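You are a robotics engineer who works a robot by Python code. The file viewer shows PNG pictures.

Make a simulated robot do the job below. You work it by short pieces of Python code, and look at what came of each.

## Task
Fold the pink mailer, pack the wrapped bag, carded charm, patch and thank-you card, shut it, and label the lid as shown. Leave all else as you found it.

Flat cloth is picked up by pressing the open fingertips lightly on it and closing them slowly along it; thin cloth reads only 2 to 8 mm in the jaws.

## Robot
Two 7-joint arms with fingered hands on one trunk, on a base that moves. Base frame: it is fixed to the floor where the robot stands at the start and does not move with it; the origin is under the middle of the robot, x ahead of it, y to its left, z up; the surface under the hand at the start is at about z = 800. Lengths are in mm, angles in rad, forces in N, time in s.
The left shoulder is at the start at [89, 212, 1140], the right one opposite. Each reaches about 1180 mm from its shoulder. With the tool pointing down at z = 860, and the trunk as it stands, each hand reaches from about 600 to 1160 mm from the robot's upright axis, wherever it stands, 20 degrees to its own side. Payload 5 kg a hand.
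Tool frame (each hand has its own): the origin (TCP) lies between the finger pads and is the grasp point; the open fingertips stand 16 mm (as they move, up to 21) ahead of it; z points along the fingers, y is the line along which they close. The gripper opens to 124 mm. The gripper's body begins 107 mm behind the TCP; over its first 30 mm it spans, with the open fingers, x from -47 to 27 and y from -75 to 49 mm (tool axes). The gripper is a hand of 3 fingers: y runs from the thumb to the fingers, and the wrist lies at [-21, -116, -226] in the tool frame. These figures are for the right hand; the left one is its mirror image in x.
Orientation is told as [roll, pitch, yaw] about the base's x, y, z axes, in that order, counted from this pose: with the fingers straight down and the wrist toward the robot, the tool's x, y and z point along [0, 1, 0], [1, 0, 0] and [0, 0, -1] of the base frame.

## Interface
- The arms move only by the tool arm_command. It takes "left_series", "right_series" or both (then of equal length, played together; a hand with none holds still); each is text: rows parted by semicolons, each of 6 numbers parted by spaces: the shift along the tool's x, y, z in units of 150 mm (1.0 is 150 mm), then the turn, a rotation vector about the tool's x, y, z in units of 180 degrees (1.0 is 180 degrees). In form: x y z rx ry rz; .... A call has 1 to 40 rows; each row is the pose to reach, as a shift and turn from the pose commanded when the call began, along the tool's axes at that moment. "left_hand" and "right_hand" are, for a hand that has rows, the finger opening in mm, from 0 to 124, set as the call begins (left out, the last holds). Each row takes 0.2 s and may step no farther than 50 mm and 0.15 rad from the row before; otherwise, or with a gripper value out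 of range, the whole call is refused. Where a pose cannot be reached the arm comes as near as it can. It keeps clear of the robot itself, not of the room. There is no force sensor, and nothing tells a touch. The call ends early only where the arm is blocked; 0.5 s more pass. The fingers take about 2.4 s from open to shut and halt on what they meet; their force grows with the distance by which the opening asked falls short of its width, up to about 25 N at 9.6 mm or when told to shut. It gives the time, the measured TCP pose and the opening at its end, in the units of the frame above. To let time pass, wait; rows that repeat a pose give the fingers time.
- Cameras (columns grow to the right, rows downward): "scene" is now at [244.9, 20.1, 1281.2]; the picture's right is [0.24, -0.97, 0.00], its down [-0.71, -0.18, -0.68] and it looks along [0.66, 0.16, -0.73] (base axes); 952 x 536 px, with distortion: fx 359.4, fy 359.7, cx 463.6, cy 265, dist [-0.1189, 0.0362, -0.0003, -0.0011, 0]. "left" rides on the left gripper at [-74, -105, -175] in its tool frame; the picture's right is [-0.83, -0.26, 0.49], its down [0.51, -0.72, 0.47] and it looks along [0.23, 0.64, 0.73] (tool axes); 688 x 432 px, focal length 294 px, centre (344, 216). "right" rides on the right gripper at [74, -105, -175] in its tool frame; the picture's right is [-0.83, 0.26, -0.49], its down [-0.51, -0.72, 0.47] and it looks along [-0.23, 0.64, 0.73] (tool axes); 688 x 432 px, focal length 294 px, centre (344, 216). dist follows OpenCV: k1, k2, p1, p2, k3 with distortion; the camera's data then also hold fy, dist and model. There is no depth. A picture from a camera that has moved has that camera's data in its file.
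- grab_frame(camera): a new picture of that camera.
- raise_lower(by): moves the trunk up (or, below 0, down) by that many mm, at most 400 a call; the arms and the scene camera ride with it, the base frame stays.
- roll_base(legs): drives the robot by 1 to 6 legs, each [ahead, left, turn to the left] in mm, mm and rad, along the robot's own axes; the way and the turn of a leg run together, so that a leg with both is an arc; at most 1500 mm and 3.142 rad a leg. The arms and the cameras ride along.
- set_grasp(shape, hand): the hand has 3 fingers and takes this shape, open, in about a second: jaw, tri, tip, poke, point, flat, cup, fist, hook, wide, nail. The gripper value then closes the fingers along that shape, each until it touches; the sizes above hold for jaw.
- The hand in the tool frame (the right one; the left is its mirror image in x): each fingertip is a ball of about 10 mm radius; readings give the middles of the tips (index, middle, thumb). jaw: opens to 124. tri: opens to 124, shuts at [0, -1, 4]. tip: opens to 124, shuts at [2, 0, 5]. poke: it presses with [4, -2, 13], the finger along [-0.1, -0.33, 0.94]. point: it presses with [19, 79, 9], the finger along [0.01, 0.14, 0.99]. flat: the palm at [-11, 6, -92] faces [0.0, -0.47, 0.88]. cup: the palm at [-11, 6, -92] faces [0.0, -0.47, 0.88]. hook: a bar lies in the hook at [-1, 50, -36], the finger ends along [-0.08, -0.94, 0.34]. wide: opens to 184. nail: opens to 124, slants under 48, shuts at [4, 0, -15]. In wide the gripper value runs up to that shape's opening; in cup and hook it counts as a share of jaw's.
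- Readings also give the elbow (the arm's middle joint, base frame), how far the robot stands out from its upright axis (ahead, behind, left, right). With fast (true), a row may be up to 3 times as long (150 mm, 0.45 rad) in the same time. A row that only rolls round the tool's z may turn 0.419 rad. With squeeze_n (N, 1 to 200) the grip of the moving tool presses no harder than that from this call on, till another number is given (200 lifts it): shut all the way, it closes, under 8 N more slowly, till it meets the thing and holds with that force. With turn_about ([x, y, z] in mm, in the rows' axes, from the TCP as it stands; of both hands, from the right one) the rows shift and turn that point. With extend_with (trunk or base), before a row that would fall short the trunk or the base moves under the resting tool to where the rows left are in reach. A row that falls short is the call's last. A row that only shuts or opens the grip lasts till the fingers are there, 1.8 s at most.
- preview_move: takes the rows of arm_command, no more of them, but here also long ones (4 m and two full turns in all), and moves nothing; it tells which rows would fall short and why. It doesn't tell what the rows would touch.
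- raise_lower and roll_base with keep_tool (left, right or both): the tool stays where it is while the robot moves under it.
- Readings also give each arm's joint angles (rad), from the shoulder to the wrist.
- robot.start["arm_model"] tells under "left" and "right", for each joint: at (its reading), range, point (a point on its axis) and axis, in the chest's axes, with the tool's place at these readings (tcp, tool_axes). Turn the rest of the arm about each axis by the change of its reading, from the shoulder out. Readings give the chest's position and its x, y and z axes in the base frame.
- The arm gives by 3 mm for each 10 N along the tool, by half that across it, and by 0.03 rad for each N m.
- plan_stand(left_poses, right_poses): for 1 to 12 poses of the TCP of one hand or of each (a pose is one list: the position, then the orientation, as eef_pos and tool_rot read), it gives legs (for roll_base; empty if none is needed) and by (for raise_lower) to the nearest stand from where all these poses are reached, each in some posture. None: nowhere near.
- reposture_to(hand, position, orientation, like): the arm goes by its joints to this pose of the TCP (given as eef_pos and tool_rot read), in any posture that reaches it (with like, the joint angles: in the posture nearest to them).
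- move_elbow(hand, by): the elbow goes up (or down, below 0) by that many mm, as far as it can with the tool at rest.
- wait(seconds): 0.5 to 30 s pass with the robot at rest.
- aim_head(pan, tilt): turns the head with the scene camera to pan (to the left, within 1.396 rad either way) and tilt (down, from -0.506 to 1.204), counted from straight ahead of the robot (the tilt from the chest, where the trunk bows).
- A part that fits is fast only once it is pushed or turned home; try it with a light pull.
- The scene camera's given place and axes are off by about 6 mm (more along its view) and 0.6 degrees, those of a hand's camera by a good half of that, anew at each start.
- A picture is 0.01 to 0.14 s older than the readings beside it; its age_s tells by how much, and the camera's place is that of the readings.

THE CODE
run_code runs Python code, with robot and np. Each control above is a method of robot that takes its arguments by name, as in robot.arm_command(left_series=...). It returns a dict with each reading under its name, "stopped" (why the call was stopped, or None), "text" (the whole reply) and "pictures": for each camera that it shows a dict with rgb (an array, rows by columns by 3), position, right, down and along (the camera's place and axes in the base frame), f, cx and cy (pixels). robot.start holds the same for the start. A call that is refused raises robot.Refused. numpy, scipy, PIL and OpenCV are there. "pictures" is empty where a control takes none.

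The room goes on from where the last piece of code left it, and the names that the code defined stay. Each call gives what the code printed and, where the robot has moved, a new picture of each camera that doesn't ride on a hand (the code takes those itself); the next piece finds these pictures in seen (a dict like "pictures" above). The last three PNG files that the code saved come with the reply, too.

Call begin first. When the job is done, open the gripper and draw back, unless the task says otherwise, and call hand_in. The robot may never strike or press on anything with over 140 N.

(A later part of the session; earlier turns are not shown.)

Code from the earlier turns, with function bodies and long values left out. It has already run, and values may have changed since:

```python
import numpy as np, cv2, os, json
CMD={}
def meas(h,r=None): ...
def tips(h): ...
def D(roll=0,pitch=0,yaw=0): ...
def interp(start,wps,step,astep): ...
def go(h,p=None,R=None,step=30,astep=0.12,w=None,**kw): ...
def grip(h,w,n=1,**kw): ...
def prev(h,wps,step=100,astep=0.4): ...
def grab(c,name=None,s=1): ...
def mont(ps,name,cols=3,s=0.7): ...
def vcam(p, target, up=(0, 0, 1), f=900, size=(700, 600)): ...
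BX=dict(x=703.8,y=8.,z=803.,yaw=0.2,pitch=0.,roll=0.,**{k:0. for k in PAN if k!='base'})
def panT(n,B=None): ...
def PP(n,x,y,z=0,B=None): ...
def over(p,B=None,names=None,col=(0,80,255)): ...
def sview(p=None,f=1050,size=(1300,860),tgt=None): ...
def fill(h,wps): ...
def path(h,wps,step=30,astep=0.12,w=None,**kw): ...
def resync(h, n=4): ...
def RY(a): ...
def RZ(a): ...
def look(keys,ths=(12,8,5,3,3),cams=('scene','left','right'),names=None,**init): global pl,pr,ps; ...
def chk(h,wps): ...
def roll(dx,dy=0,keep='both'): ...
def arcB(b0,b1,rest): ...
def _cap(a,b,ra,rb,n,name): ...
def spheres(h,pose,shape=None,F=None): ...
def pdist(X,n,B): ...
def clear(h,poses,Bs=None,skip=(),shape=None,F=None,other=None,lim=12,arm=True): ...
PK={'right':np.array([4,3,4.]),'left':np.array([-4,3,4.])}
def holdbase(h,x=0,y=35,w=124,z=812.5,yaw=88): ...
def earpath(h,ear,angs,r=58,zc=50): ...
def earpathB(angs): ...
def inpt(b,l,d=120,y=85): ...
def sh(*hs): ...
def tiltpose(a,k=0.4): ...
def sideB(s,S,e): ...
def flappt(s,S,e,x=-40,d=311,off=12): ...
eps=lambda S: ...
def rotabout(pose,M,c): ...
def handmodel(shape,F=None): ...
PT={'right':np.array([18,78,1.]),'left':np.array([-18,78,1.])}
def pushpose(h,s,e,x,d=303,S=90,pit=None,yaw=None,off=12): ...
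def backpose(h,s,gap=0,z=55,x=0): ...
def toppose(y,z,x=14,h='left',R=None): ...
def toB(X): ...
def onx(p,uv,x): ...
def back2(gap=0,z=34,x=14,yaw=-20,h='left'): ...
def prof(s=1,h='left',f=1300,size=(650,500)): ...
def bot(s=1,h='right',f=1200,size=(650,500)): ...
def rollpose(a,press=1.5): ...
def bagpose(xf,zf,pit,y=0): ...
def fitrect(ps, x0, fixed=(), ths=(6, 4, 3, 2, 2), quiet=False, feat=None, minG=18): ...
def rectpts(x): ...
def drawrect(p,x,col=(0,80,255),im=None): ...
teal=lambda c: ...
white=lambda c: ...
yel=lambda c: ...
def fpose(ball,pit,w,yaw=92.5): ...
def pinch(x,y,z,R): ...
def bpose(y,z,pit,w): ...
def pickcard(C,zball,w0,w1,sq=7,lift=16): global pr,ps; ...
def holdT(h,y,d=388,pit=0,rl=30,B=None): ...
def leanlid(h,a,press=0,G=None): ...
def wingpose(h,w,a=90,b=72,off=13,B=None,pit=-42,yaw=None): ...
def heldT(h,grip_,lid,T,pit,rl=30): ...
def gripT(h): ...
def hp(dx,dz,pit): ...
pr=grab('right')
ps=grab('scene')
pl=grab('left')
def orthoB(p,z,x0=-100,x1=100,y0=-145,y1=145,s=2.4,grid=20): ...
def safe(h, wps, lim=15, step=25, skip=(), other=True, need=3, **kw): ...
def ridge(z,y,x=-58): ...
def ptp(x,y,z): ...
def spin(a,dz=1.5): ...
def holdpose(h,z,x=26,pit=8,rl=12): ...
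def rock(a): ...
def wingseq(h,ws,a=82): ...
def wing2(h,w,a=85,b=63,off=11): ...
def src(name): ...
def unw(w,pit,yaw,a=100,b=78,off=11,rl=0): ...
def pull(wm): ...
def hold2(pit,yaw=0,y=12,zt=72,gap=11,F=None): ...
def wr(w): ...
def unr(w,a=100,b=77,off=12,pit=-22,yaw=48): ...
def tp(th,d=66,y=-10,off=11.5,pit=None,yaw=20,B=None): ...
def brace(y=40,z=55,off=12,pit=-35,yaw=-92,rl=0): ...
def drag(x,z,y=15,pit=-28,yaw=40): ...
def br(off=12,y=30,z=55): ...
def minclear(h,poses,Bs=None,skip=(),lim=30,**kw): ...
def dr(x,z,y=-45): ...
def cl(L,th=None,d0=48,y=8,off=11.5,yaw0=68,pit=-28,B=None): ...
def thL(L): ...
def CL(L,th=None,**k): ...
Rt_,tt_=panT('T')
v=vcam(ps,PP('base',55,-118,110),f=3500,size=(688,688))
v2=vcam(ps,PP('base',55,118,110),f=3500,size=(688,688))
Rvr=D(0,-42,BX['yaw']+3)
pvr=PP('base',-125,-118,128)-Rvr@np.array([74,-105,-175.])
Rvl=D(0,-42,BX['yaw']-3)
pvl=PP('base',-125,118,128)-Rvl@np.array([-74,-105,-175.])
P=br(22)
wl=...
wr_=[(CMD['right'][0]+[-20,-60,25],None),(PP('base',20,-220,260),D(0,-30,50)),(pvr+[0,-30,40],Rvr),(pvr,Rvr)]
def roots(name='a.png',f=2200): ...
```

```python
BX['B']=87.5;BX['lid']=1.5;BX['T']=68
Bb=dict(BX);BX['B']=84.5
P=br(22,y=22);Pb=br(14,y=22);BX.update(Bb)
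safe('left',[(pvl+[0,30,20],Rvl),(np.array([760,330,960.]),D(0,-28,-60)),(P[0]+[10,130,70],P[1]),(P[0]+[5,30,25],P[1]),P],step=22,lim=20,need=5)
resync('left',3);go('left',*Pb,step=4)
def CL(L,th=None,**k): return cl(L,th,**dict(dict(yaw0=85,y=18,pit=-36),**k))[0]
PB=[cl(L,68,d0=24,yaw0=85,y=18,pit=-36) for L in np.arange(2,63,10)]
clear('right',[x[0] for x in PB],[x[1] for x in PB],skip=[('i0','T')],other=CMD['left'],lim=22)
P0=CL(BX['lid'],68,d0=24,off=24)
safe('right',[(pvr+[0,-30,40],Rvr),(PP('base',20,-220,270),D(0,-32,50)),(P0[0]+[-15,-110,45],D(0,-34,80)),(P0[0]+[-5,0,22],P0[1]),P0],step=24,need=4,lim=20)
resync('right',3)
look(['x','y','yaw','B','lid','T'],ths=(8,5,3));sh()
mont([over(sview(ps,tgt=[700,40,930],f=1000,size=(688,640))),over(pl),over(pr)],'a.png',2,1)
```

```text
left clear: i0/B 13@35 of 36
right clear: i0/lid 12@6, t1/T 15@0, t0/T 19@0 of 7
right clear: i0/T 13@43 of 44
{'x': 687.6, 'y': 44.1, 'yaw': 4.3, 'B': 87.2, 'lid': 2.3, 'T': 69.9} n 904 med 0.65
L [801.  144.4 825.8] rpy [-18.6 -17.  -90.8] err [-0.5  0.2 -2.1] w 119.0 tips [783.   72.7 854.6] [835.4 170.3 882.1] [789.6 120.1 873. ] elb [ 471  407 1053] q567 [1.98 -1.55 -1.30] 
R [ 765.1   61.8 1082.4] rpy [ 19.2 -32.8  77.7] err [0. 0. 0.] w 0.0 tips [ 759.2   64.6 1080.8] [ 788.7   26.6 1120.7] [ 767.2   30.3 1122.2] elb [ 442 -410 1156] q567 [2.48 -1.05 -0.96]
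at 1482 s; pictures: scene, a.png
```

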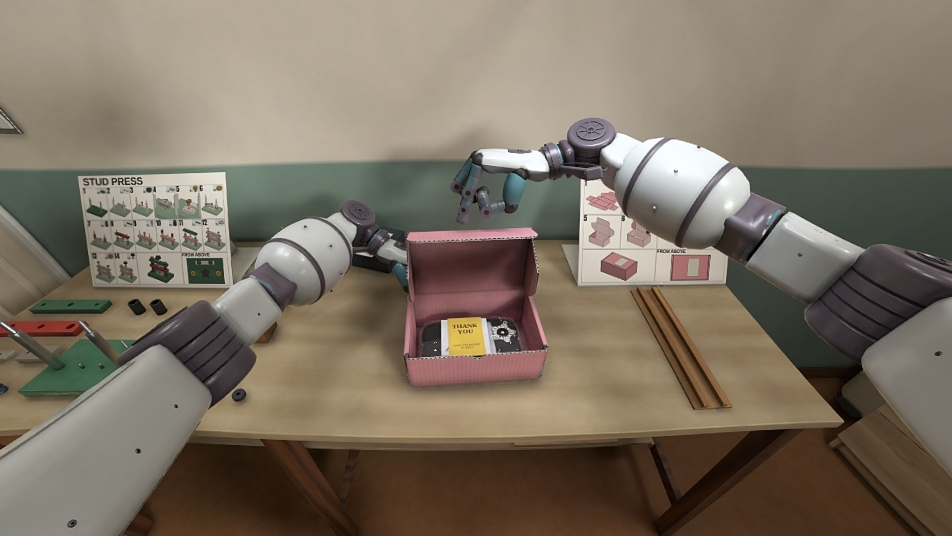

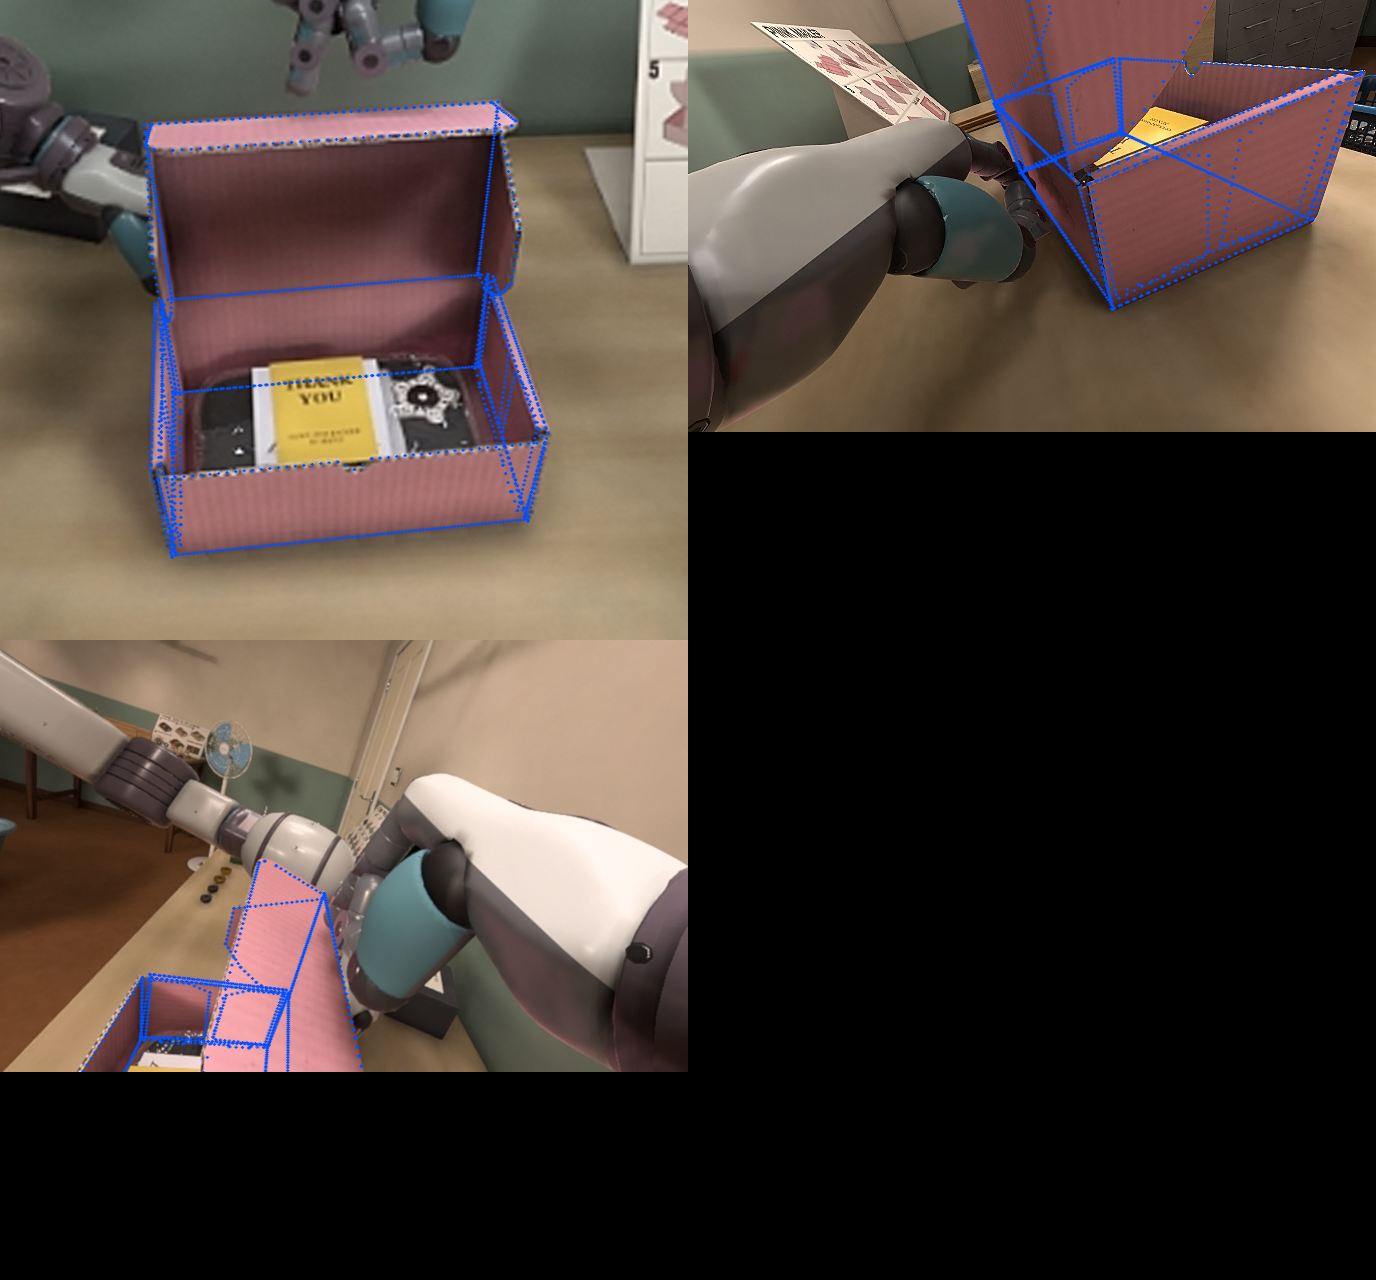

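```python
def onT():
    Rt_,tt_=panT('T');return Rt_.T@(tips('right')[0]-tt_)-[326.5,0,0]
B0=dict(BX)
path('right',[CL(2,70,d0=24,off=13,B=B0)]+[CL(L,min(76,70+L/3),d0=24,B=B0) for L in (4,8,12,16,20,25)],step=6);grip('right',None,1);sh('right')
look(['x','y','yaw','lid','T'],lid=22,T=78,ths=(15,10,6,3));look(['x','y','yaw','B','lid','T'],ths=(5,3));print(onT())
mont([over(sview(ps,tgt=[700,40,930],f=1000,size=(688,640))),over(pl),over(pr)],'a.png',2,1)
```

```text
R [ 691.5   57.  1051.4] rpy [ -7.  -36.3  93.6] err [ 0.  -0.4  1.4] w 0.0 tips [ 686.1   52.4 1046.4] [ 699.9   20.6 1094.7] [ 679.3   24.1 1088.2] elb [ 381 -474 1122] q567 [2.35 -0.79 -1.20] 
{'x': 687.0, 'y': 44.2, 'yaw': 4.0, 'lid': 23.7, 'T': 78.9} n 714 med 0.8
{'x': 687.2, 'y': 44.3, 'yaw': 4.2, 'B': 89.8, 'lid': 19.4, 'T': 82.3} n 715 med 0.62
[27.5  8.2 -9.2]
at 1487 s; pictures: scene, a.png
```

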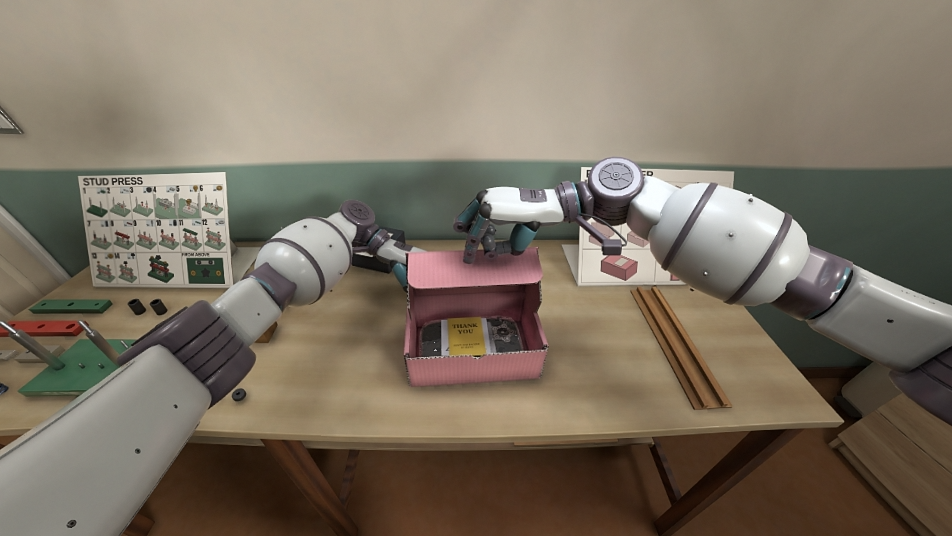

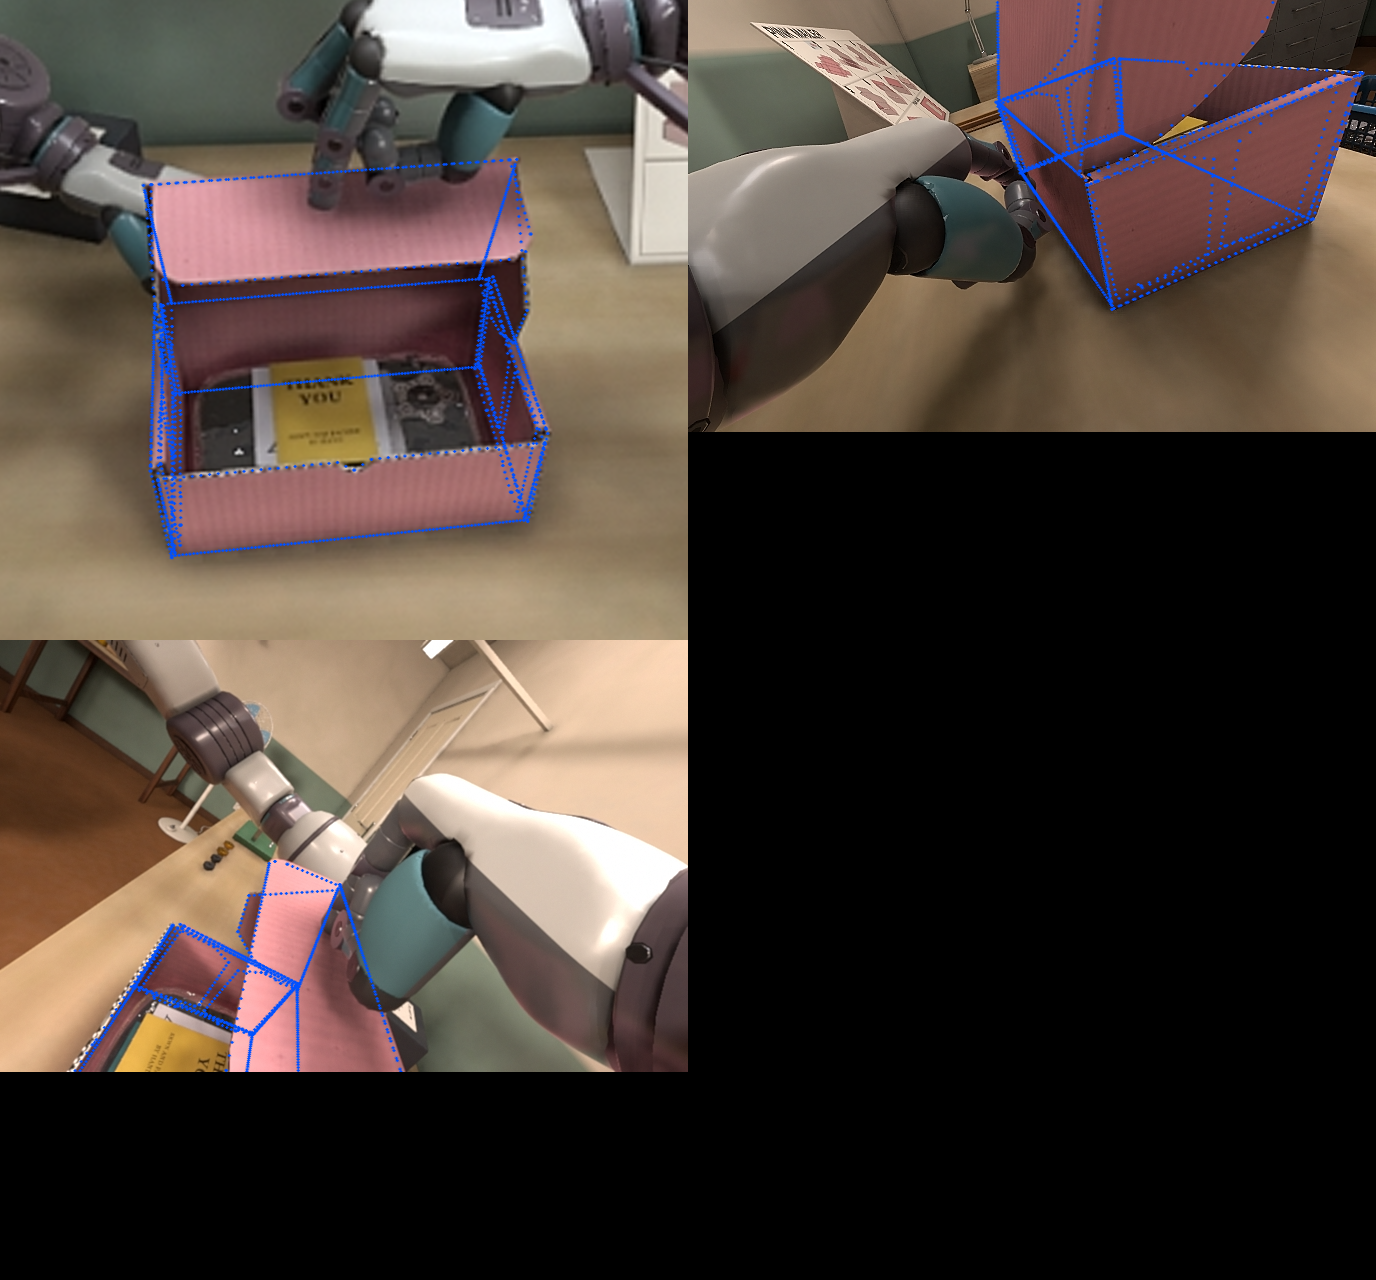

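```python
def Rcl(L,th,yaw0=85,pit=-36):
    be=BX['B']+L+th-180;return RZ(BX['yaw'])@RY(-0.7*be)@D(0,pit,yaw0)
def stage(L1,th1,n=4,dd=0,step=6):
    L0,th0=BX['lid'],BX['T'];loc=onT()+[326.5,0,0]
    p0,R0=CMD['right'];ball0=p0+R0@PK['right'];X0=PP('T',*loc);Ra=Rcl(L0,th0);W=[]
    for t in np.linspace(0,1,n+1)[1:]:
        L,th=L0+(L1-L0)*t,th0+(th1-th0)*t
        R=Rcl(L,th)@Ra.T@R0;roll_=-10*np.radians(0.3*(L+th-L0-th0))
        X=PP('T',loc[0]+roll_+dd*t,loc[1],loc[2],dict(BX,lid=L,T=th));W.append((ball0+X-X0-R@PK['right'],R))
    path('right',W,step=step);grip('right',None,1)
    look(['x','y','yaw','lid','T'],lid=L1,T=th1,ths=(12,8,5,3));look(['x','y','yaw','B','lid','T'],ths=(5,3));print('  onT',onT(),'err',meas('right')[0]-CMD['right'][0])
ims=[]
for L1,t1 in ((30,80),(41,82),(50,86)):
    stage(L1,t1)
    ims+=[over(sview(ps,tgt=[680,40,900],f=900,size=(688,432))),over(pl)]
    if abs(BX['lid']+BX['B']-90-L1)>6 or BX['T']>97 or abs(BX['x']-687)>6: break
mont(ims,'a.png',2,1)
```

```text
{'x': 686.6, 'y': 44.1, 'yaw': 4.5, 'lid': 28.5, 'T': 86.4} n 774 med 0.78
{'x': 686.5, 'y': 44.1, 'yaw': 4.5, 'B': 89.5, 'lid': 28.9, 'T': 85.8} n 785 med 0.76
  onT [28.8  8.8 -9.1] err [ 0.7 -0.9  0.5]
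{'x': 686.6, 'y': 44.1, 'yaw': 4.4, 'lid': 39.2, 'T': 87.3} n 761 med 0.59
{'x': 686.7, 'y': 44.0, 'yaw': 4.4, 'B': 89.8, 'lid': 38.9, 'T': 87.2} n 747 med 0.55
  onT [ 33.9   4.6 -13.4] err [-1.4 -0.7  1.9]
{'x': 687.4, 'y': 44.4, 'yaw': 4.4, 'lid': 48.4, 'T': 84.2} n 698 med 0.72
{'x': 687.2, 'y': 44.4, 'yaw': 4.4, 'B': 89.6, 'lid': 48.6, 'T': 84.0} n 681 med 0.68
  onT [38.   6.  -7.5] err [ 0.4 -0.7  0.4]
at 1495 s; pictures: scene, a.png
```

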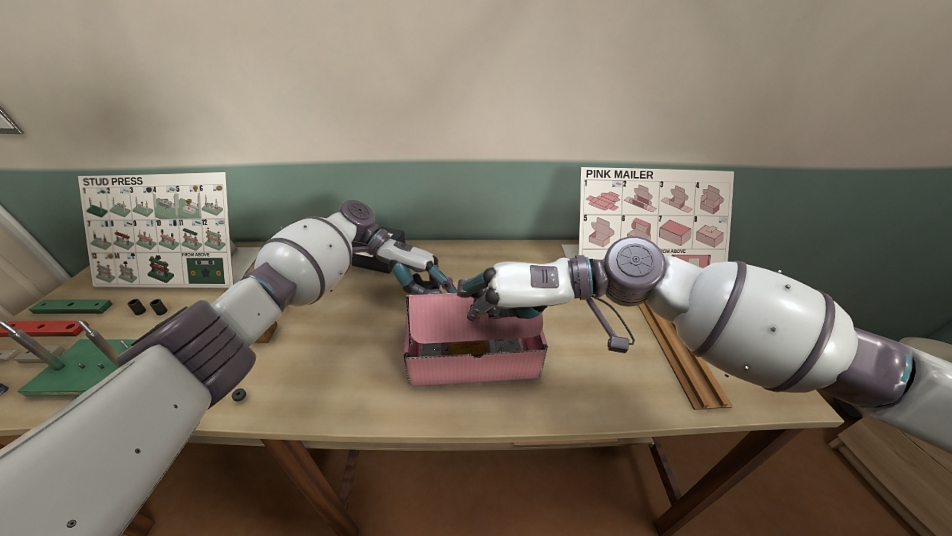

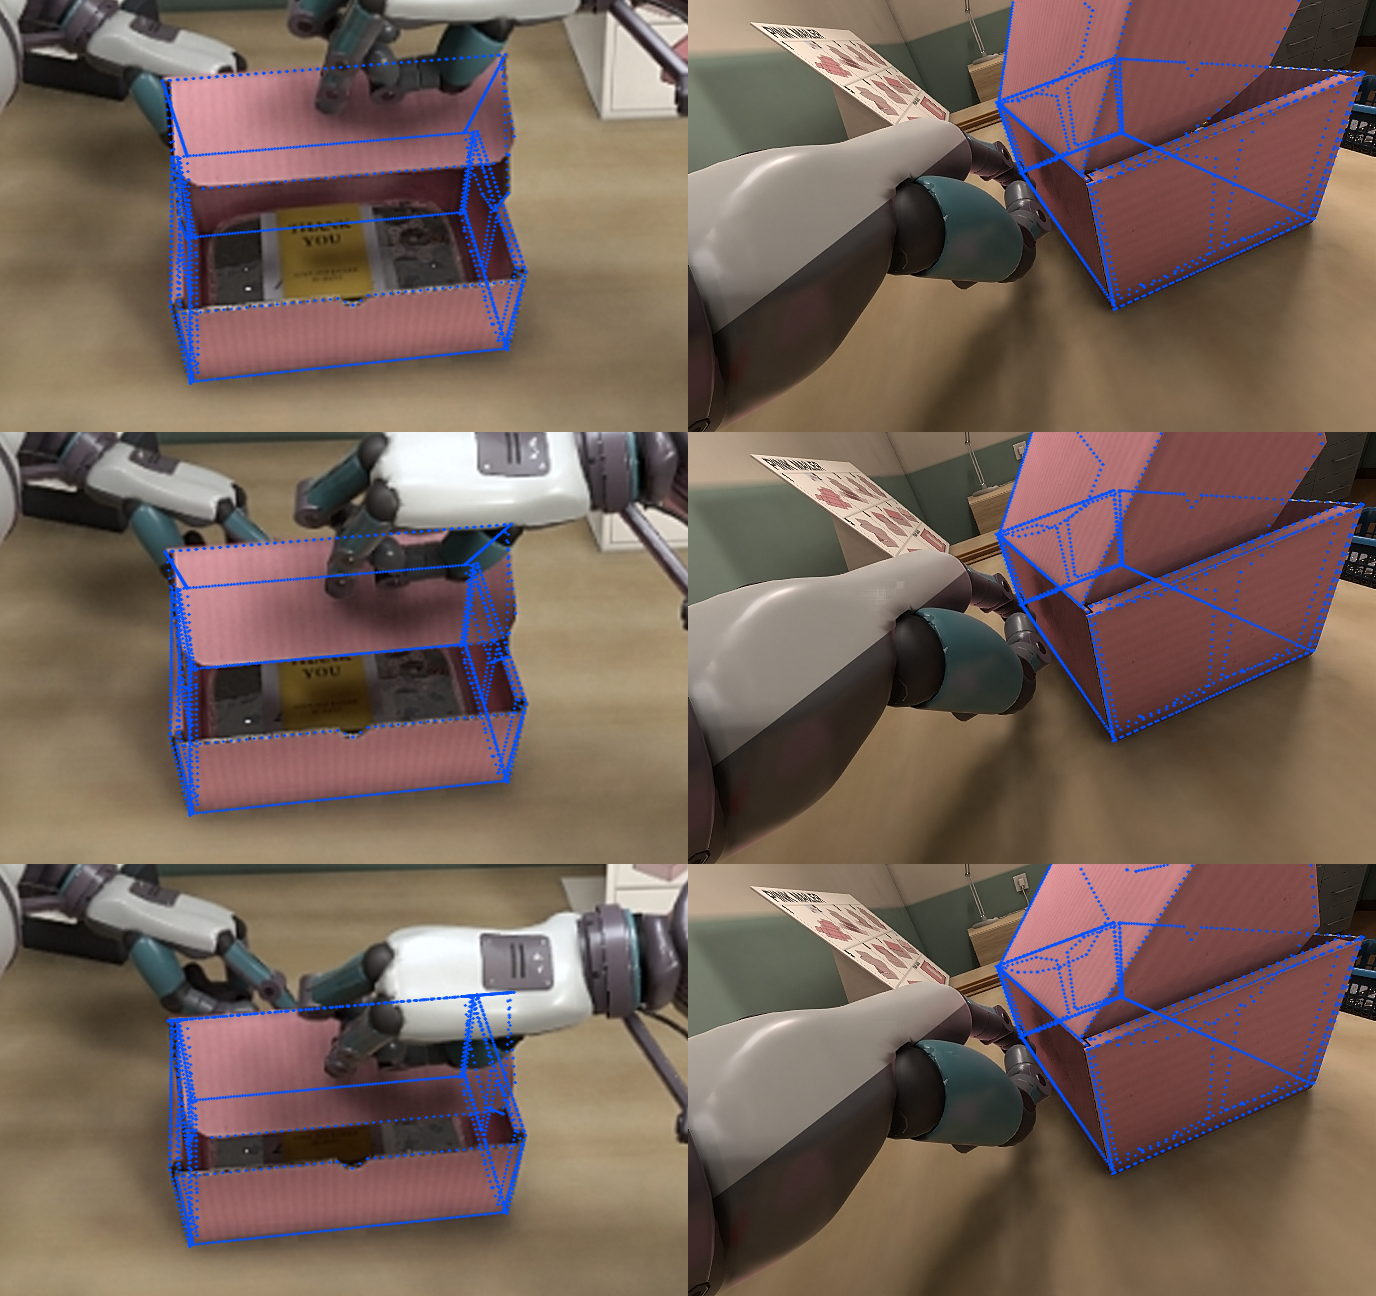

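```python
def tipT(): return toB(PP('T',406,0,0))[[0,2]]
ims=[]
for L1,t1 in ((53,93),(57,101)):
    stage(L1+90-BX['B'],t1,n=3,step=4);print('  tip',tipT(),'F top',toB(PP('F',-174,50,1.5))[[0,2]])
    ims+=[over(sview(ps,tgt=[660,40,890],f=1100,size=(688,432))),over(pr)]
    if BX['T']>103 or abs(BX['x']-687)>6: break
mont(ims,'a.png',2,1)
```

```text
{'x': 694.3, 'y': 44.7, 'yaw': 4.4, 'lid': 53.8, 'T': 85.3} n 707 med 0.71
{'x': 694.1, 'y': 44.6, 'yaw': 4.4, 'B': 89.2, 'lid': 54.3, 'T': 84.9} n 739 med 0.65
  onT [43.6  7.  -7.5] err [-1.1 -0.  -1.5]
  tip [-95.8 128. ] F top [-83.4  96.3]
at 1497 s; pictures: scene, a.png
```

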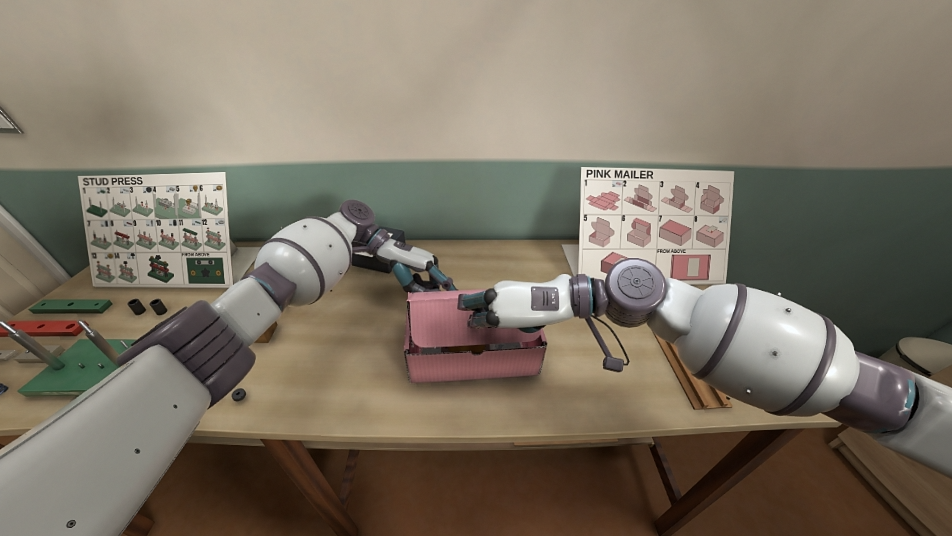

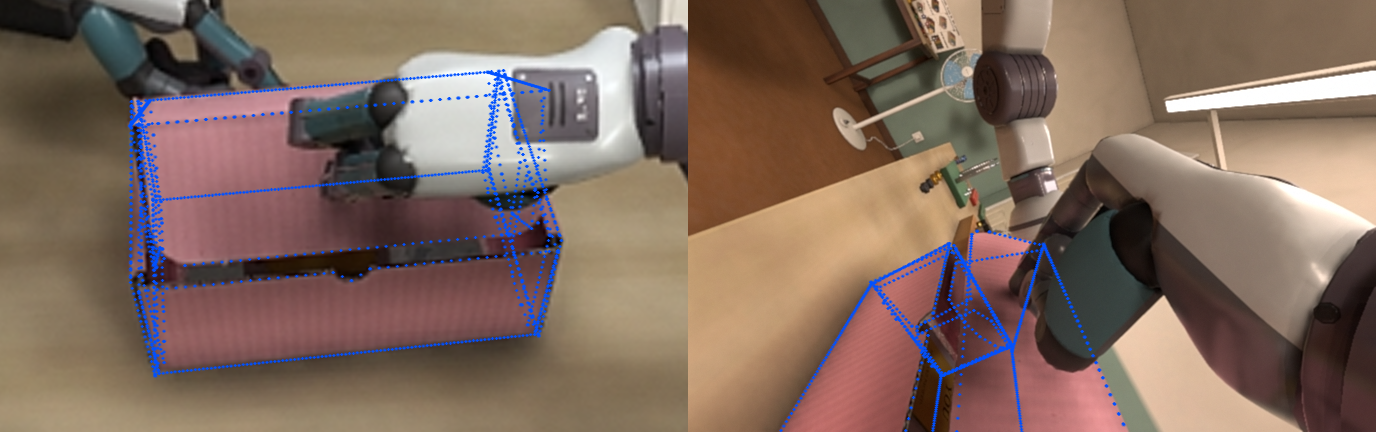

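```python
print(toB(tips('left')[0]))
ims=[];x0=BX['x']
for L1,t1 in ((55,93),(56.5,101)):
    stage(L1+90-BX['B'],t1,n=3,step=4);print('  tip',tipT(),'F top',toB(PP('F',-174,50,1.5))[[0,2]],toB(tips('left')[0]))
    ims+=[over(sview(ps,tgt=[660,40,890],f=1100,size=(688,432))),over(pr)]
    if BX['T']>103 or abs(BX['x']-x0)>7 or tipT()[1]<104: break
mont(ims,'a.png',2,1)
```

```text
[90.5 20.1 52.2]
{'x': 695.6, 'y': 44.4, 'yaw': 4.5, 'lid': 55.6, 'T': 93.9} n 769 med 0.76
{'x': 695.9, 'y': 44.5, 'yaw': 4.6, 'B': 89.9, 'lid': 54.5, 'T': 94.8} n 764 med 0.76
  onT [43.3  7.4 -9. ] err [-1.  -0.2 -0.4]
  tip [-86.2 117.2] F top [-83.4  96.3] [89.4 20.  53.8]
{'x': 695.1, 'y': 43.6, 'yaw': 4.7, 'lid': 56.2, 'T': 103.8} n 757 med 0.86
{'x': 694.5, 'y': 43.6, 'yaw': 4.7, 'B': 89.1, 'lid': 57.2, 'T': 103.5} n 733 med 0.68
  onT [42.8  7.4 -9.5] err [-0.1 -1.  -0.7]
  tip [-74.6 106.9] F top [-83.4  96.3] [91.3 21.  54. ]
at 1500 s; pictures: scene, a.png
```

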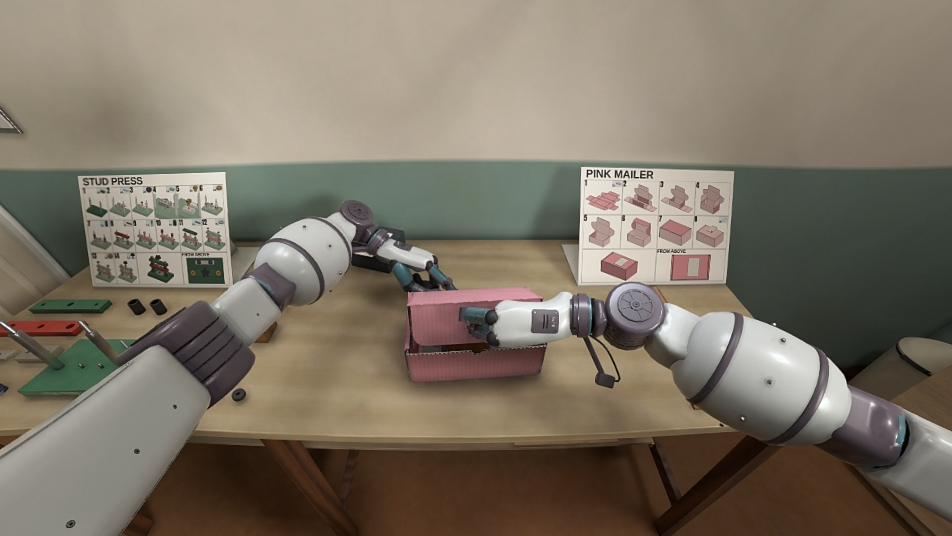

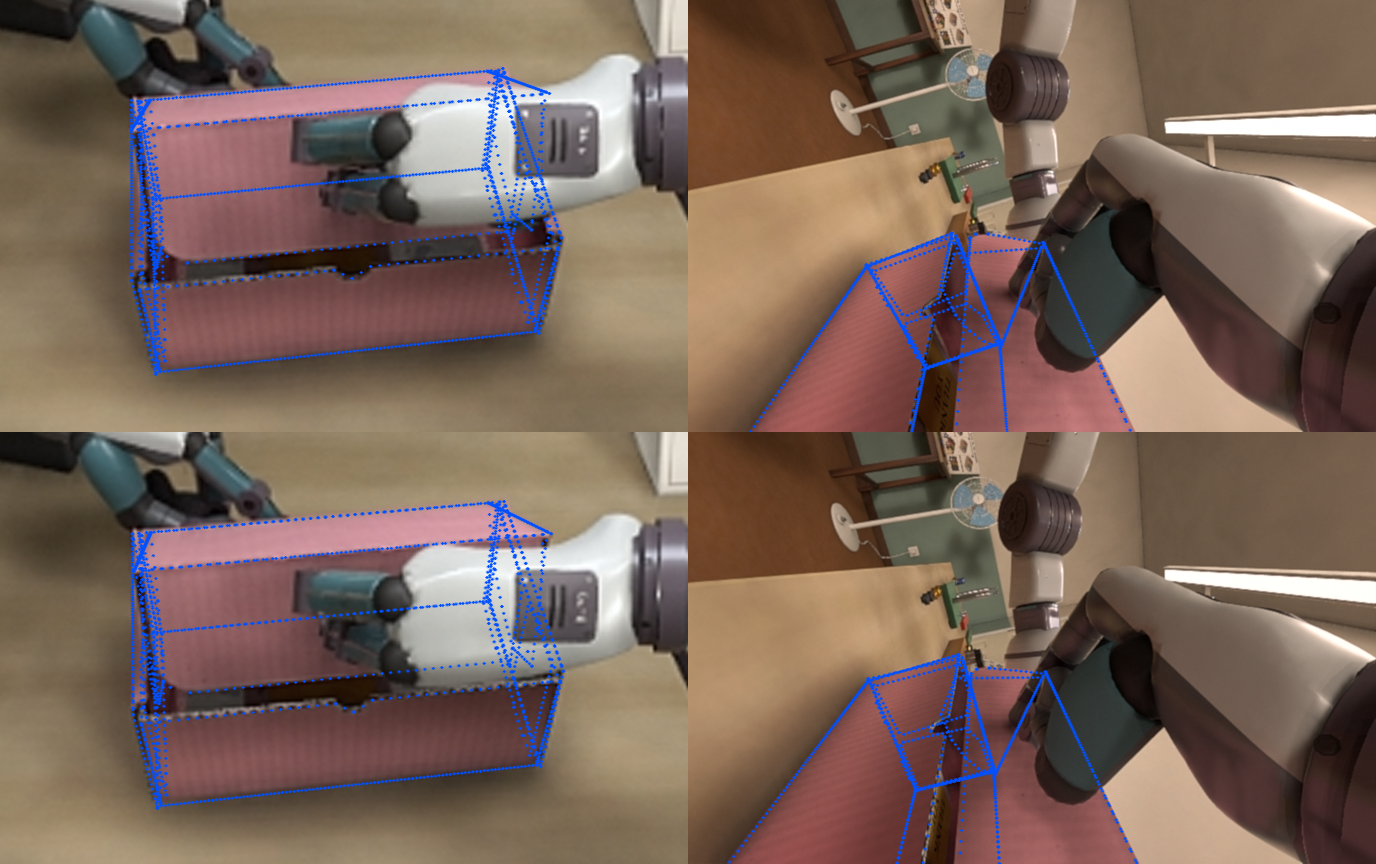

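```python
PB=[cl(L,101,d0=47,yaw0=85,y=18,pit=-36) for L in (60,63,66,68)]
clear('right',[x[0] for x in PB],[x[1] for x in PB],skip=[('i0','T')],lim=22)
ims=[]
for L1,t1 in ((61,102),(66,101)):
    stage(L1+90-BX['B'],t1,n=3,step=4);print('  tip',tipT(),'F top',toB(PP('F',-174,50,1.5))[[0,2]])
    ims+=[sview(ps,tgt=[660,40,890],f=1100,size=(688,432)),pr]
    if BX['T']>106 or tipT()[0]<-82: break
mont(ims,'a.png',2,1)
```

```text
right clear: i0/F 11@3, t1/T 16@3, t1/F 17@3, t0/F 19@3 of 4
{'x': 695.7, 'y': 43.6, 'yaw': 4.3, 'lid': 60.3, 'T': 105.3} n 744 med 0.75
{'x': 696.5, 'y': 43.8, 'yaw': 4.5, 'B': 90.3, 'lid': 58.9, 'T': 106.6} n 740 med 0.73
  onT [ 46.    6.7 -12.1] err [ 1.1 -0.2  0.4]
  tip [-72.6  98.1] F top [-83.4  96.3]
at 1502 s; pictures: scene, a.png
```

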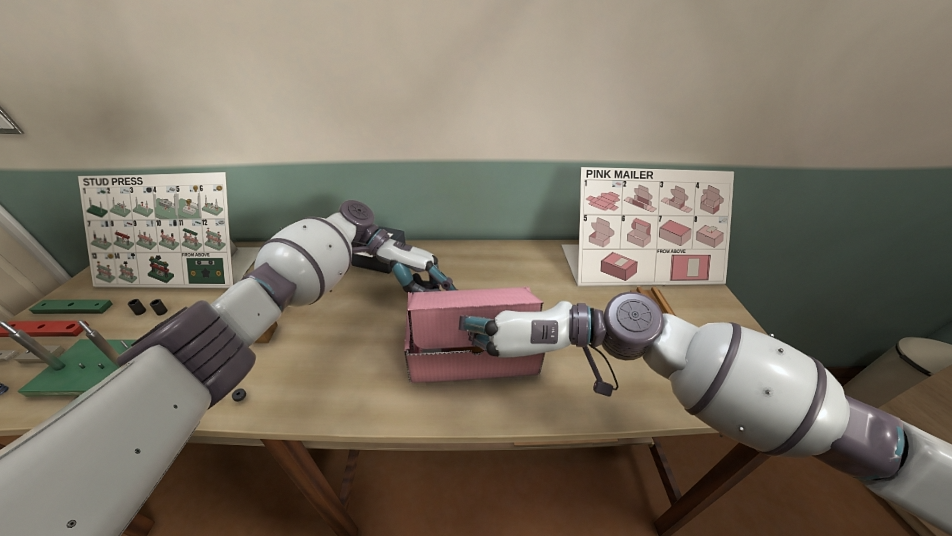

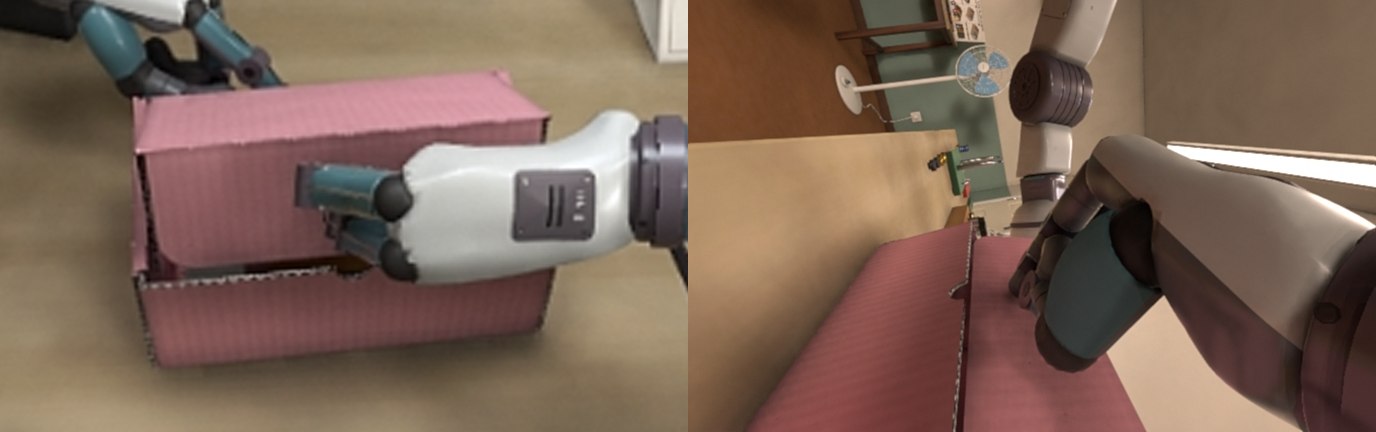

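```python
ims=[]
for dL,t1 in ((3.5,102),(3.5,101)):
    stage(BX['lid']+dL,t1,n=3,step=4);print('  tip',tipT(),'F top',toB(PP('F',-174,50,1.5))[[0,2]],'finger',toB(tips('right')[0]))
    ims+=[sview(ps,tgt=[660,40,890],f=1100,size=(688,432)),pr]
    if BX['T']>108 or toB(tips('right')[0])[2]<114: break
mont(ims,'a.png',2,1)
```

```text
{'x': 695.9, 'y': 43.5, 'yaw': 4.7, 'lid': 60.4, 'T': 100.2} n 768 med 0.8
{'x': 694.8, 'y': 43.4, 'yaw': 4.6, 'B': 89.2, 'lid': 61.5, 'T': 99.0} n 741 med 0.72
  onT [52.2  5.6 -9.1] err [ 0.3 -0.4 -0.2]
  tip [-80.9  96.9] F top [-83.4  96.3] finger [-80.1   5.6 125.6]
{'x': 694.8, 'y': 43.3, 'yaw': 4.5, 'lid': 63.4, 'T': 105.5} n 683 med 0.74
{'x': 695.3, 'y': 43.4, 'yaw': 4.5, 'B': 89.7, 'lid': 62.9, 'T': 105.5} n 716 med 0.74
  onT [ 56.6   8.  -13. ] err [-0.9  0.7 -0.9]
  tip [-72.9  89.3] F top [-83.4  96.3] finger [-80.9   8.  114.4]
at 1505 s; pictures: scene, a.png
```

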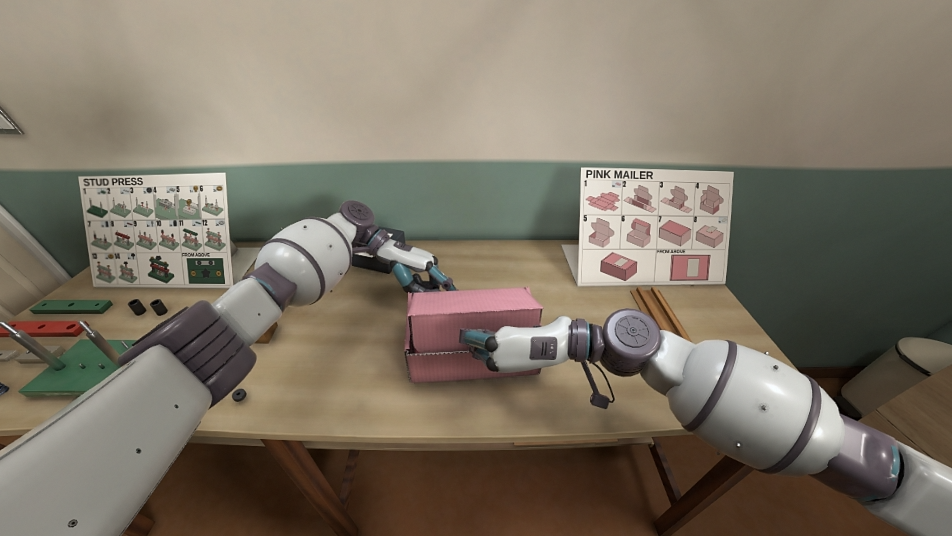

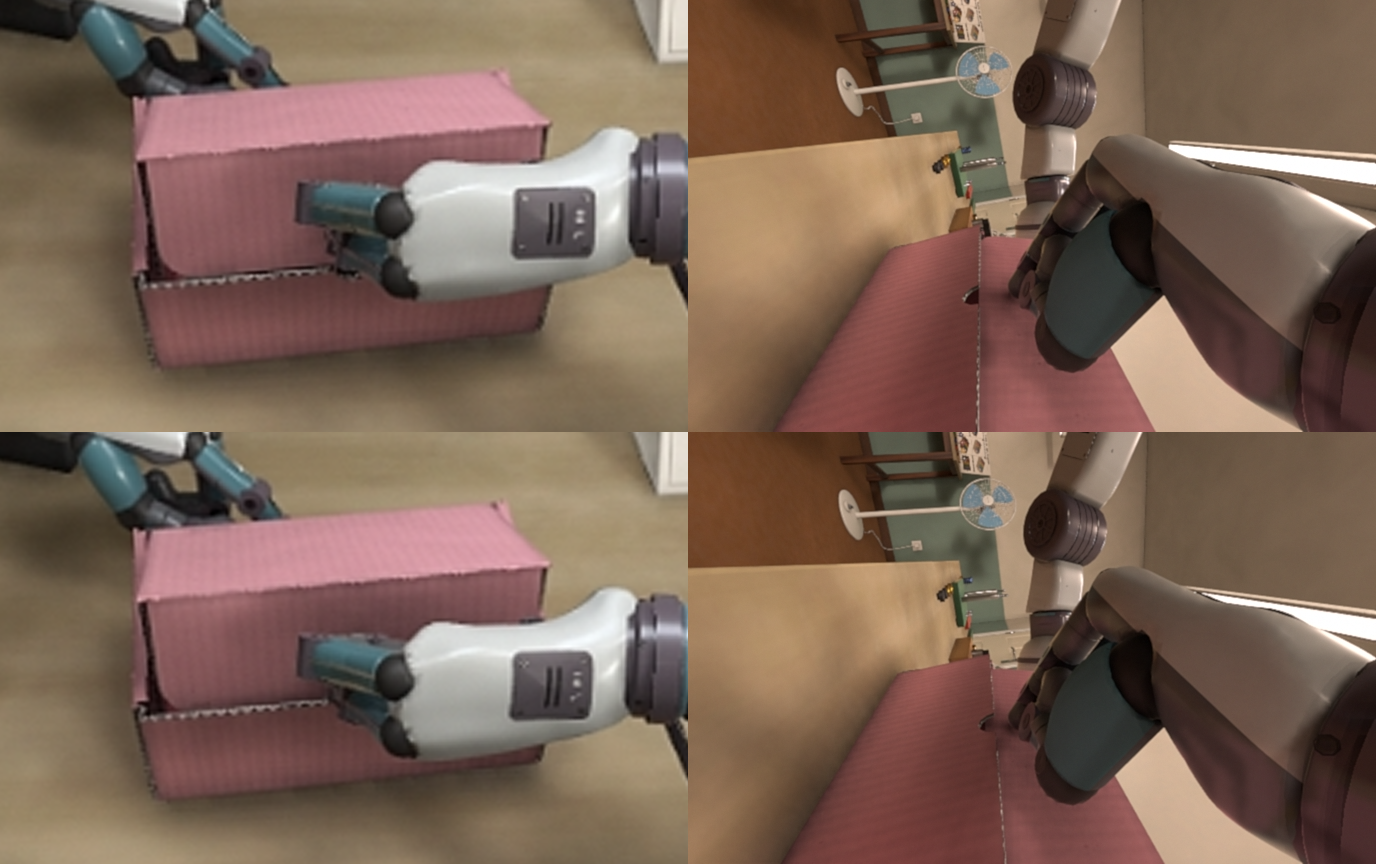

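```python
ex=RZ(BX['yaw'])[:,0]
def lp(L,a=112,y=58,off=11.5,rl=14,B=None,yaw=-92):
    B=dict(B or BX,lid=L);R=RZ(B['yaw'])@RY(rl)@D(0,-16,yaw)
    return (PP('lid',175+a,y,-off,B)-R@PT['left'],R)
L0=BX['lid'];G=CMD['left']
wl=[(G[0]+12*ex+[0,0,10],None),(G[0]+12*ex+[0,25,95],None),lp(L0,a=95,off=45),lp(L0,off=18)]
clear('left',interp(G,fill('left',wl),10,.1),other=CMD['right'],lim=22);chk('left',wl)
clear('left',[lp(L) for L in (63,75,90)],[dict(BX,lid=L,T=95) for L in (63,75,90)],skip=[('i0','lid')],other=CMD['right'],lim=22)
go('left',G[0]+7*ex,step=2.5);grip('left',None,1)
look(['x','y','yaw','B','lid','T'],ths=(8,5,3));print(tipT(),onT(),toB(tips('left')[0]))
mont([sview(ps,tgt=[660,40,890],f=1100,size=(688,432)),pr],'a.png',2,1)
```

```text
left clear: i0/lid 7@25, i0/B 7@0, t0/B 15@0, t0/lid 20@0, i1/B 20@0 of 26
left clear: m1/IL 12@2, m1/tL 12@2, m0/SL 14@2, m0/tL 14@2, m1/WL 14@2, m1/lid 14@2, m1/SL 14@2, m0/IL 16@2, t0/tL 18@2, t0/IL 18@2, t0/SL 19@2, t0/lid 19@0 of 3
{'x': 700.4, 'y': 42.8, 'yaw': 4.2, 'B': 88.7, 'lid': 61.9, 'T': 97.4} n 679 med 0.86
[-82.   98.4] [ 66.2   9.7 -10.4] [90.9 23.  51.5]
at 1507 s; pictures: scene, a.png
```

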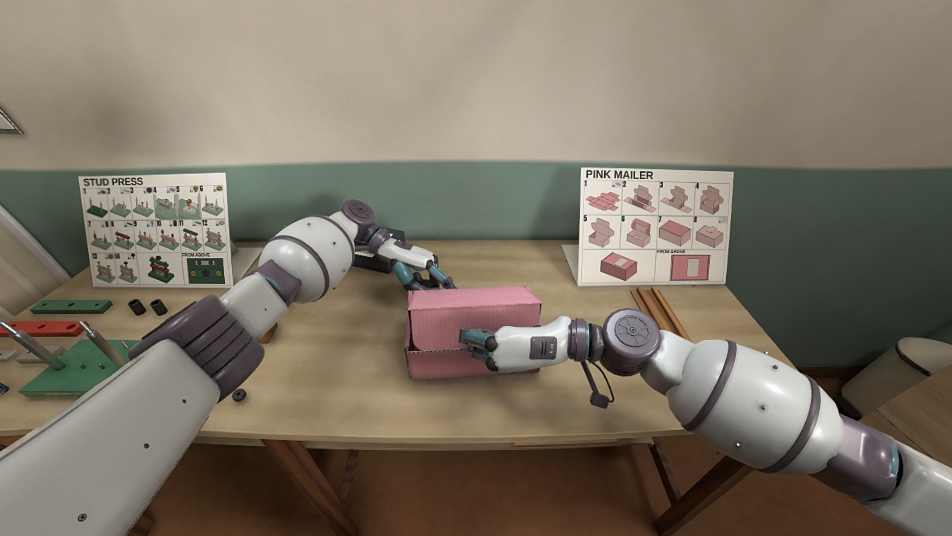

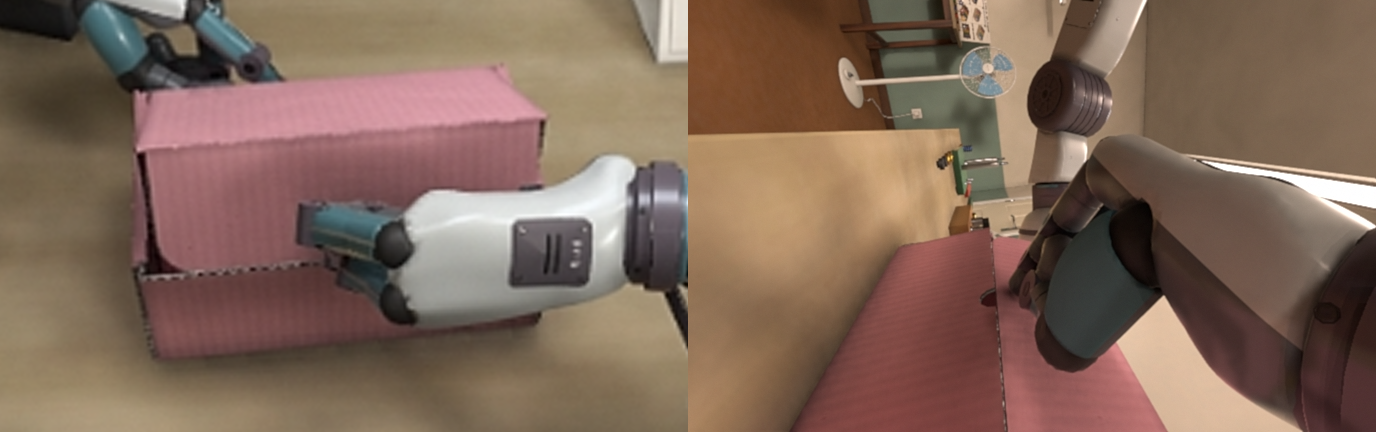

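```python
G=CMD['right']
path('right',[(G[0]-8*ex+[0,0,4],None),(G[0]-22*ex+[0,0,16],None),(G[0]-40*ex+[0,0,32],None),(G[0]-60*ex+[0,0,45],None)],step=4);grip('right',None,2)
im0=sview(grab('scene'),tgt=[660,40,890],f=1100,size=(688,500))
best=None
for L0,T0 in ((40,72),(50,72),(60,95)):
    look(['x','y','yaw','lid','T'],lid=L0,T=T0,B=89,ths=(15,10,6,3))
mont([im0,pr,pl],'a.png',2,1);sh()
```

```text
{'x': 701.5, 'y': 43.3, 'yaw': 4.5, 'lid': 47.5, 'T': 76.0} n 648 med 0.95
{'x': 701.4, 'y': 43.2, 'yaw': 4.4, 'lid': 47.5, 'T': 79.6} n 660 med 0.94
{'x': 702.0, 'y': 43.9, 'yaw': 4.7, 'lid': 60.5, 'T': 104.0} n 610 med 1.32
L [807.8 144.5 825.6] rpy [-18.6 -17.2 -90.8] err [-0.7 -0.3 -2.3] w 0.2 tips [789.5  72.4 853.6] [842.2 170.5 881.7] [796.4 120.3 872.9] elb [ 472  395 1055] q567 [1.98 -1.57 -1.32] 
R [553.3  45.4 969.3] rpy [-59.6 -25.  121.9] err [-1.3 -1.3 -1.7] w 0.0 tips [552.4  49.6 963.9] [ 529.     6.4 1003.2] [519.5  10.8 984.6] elb [ 223 -547 1038] q567 [2.21 -0.38 -2.06]
at 1512 s; pictures: scene, a.png
```

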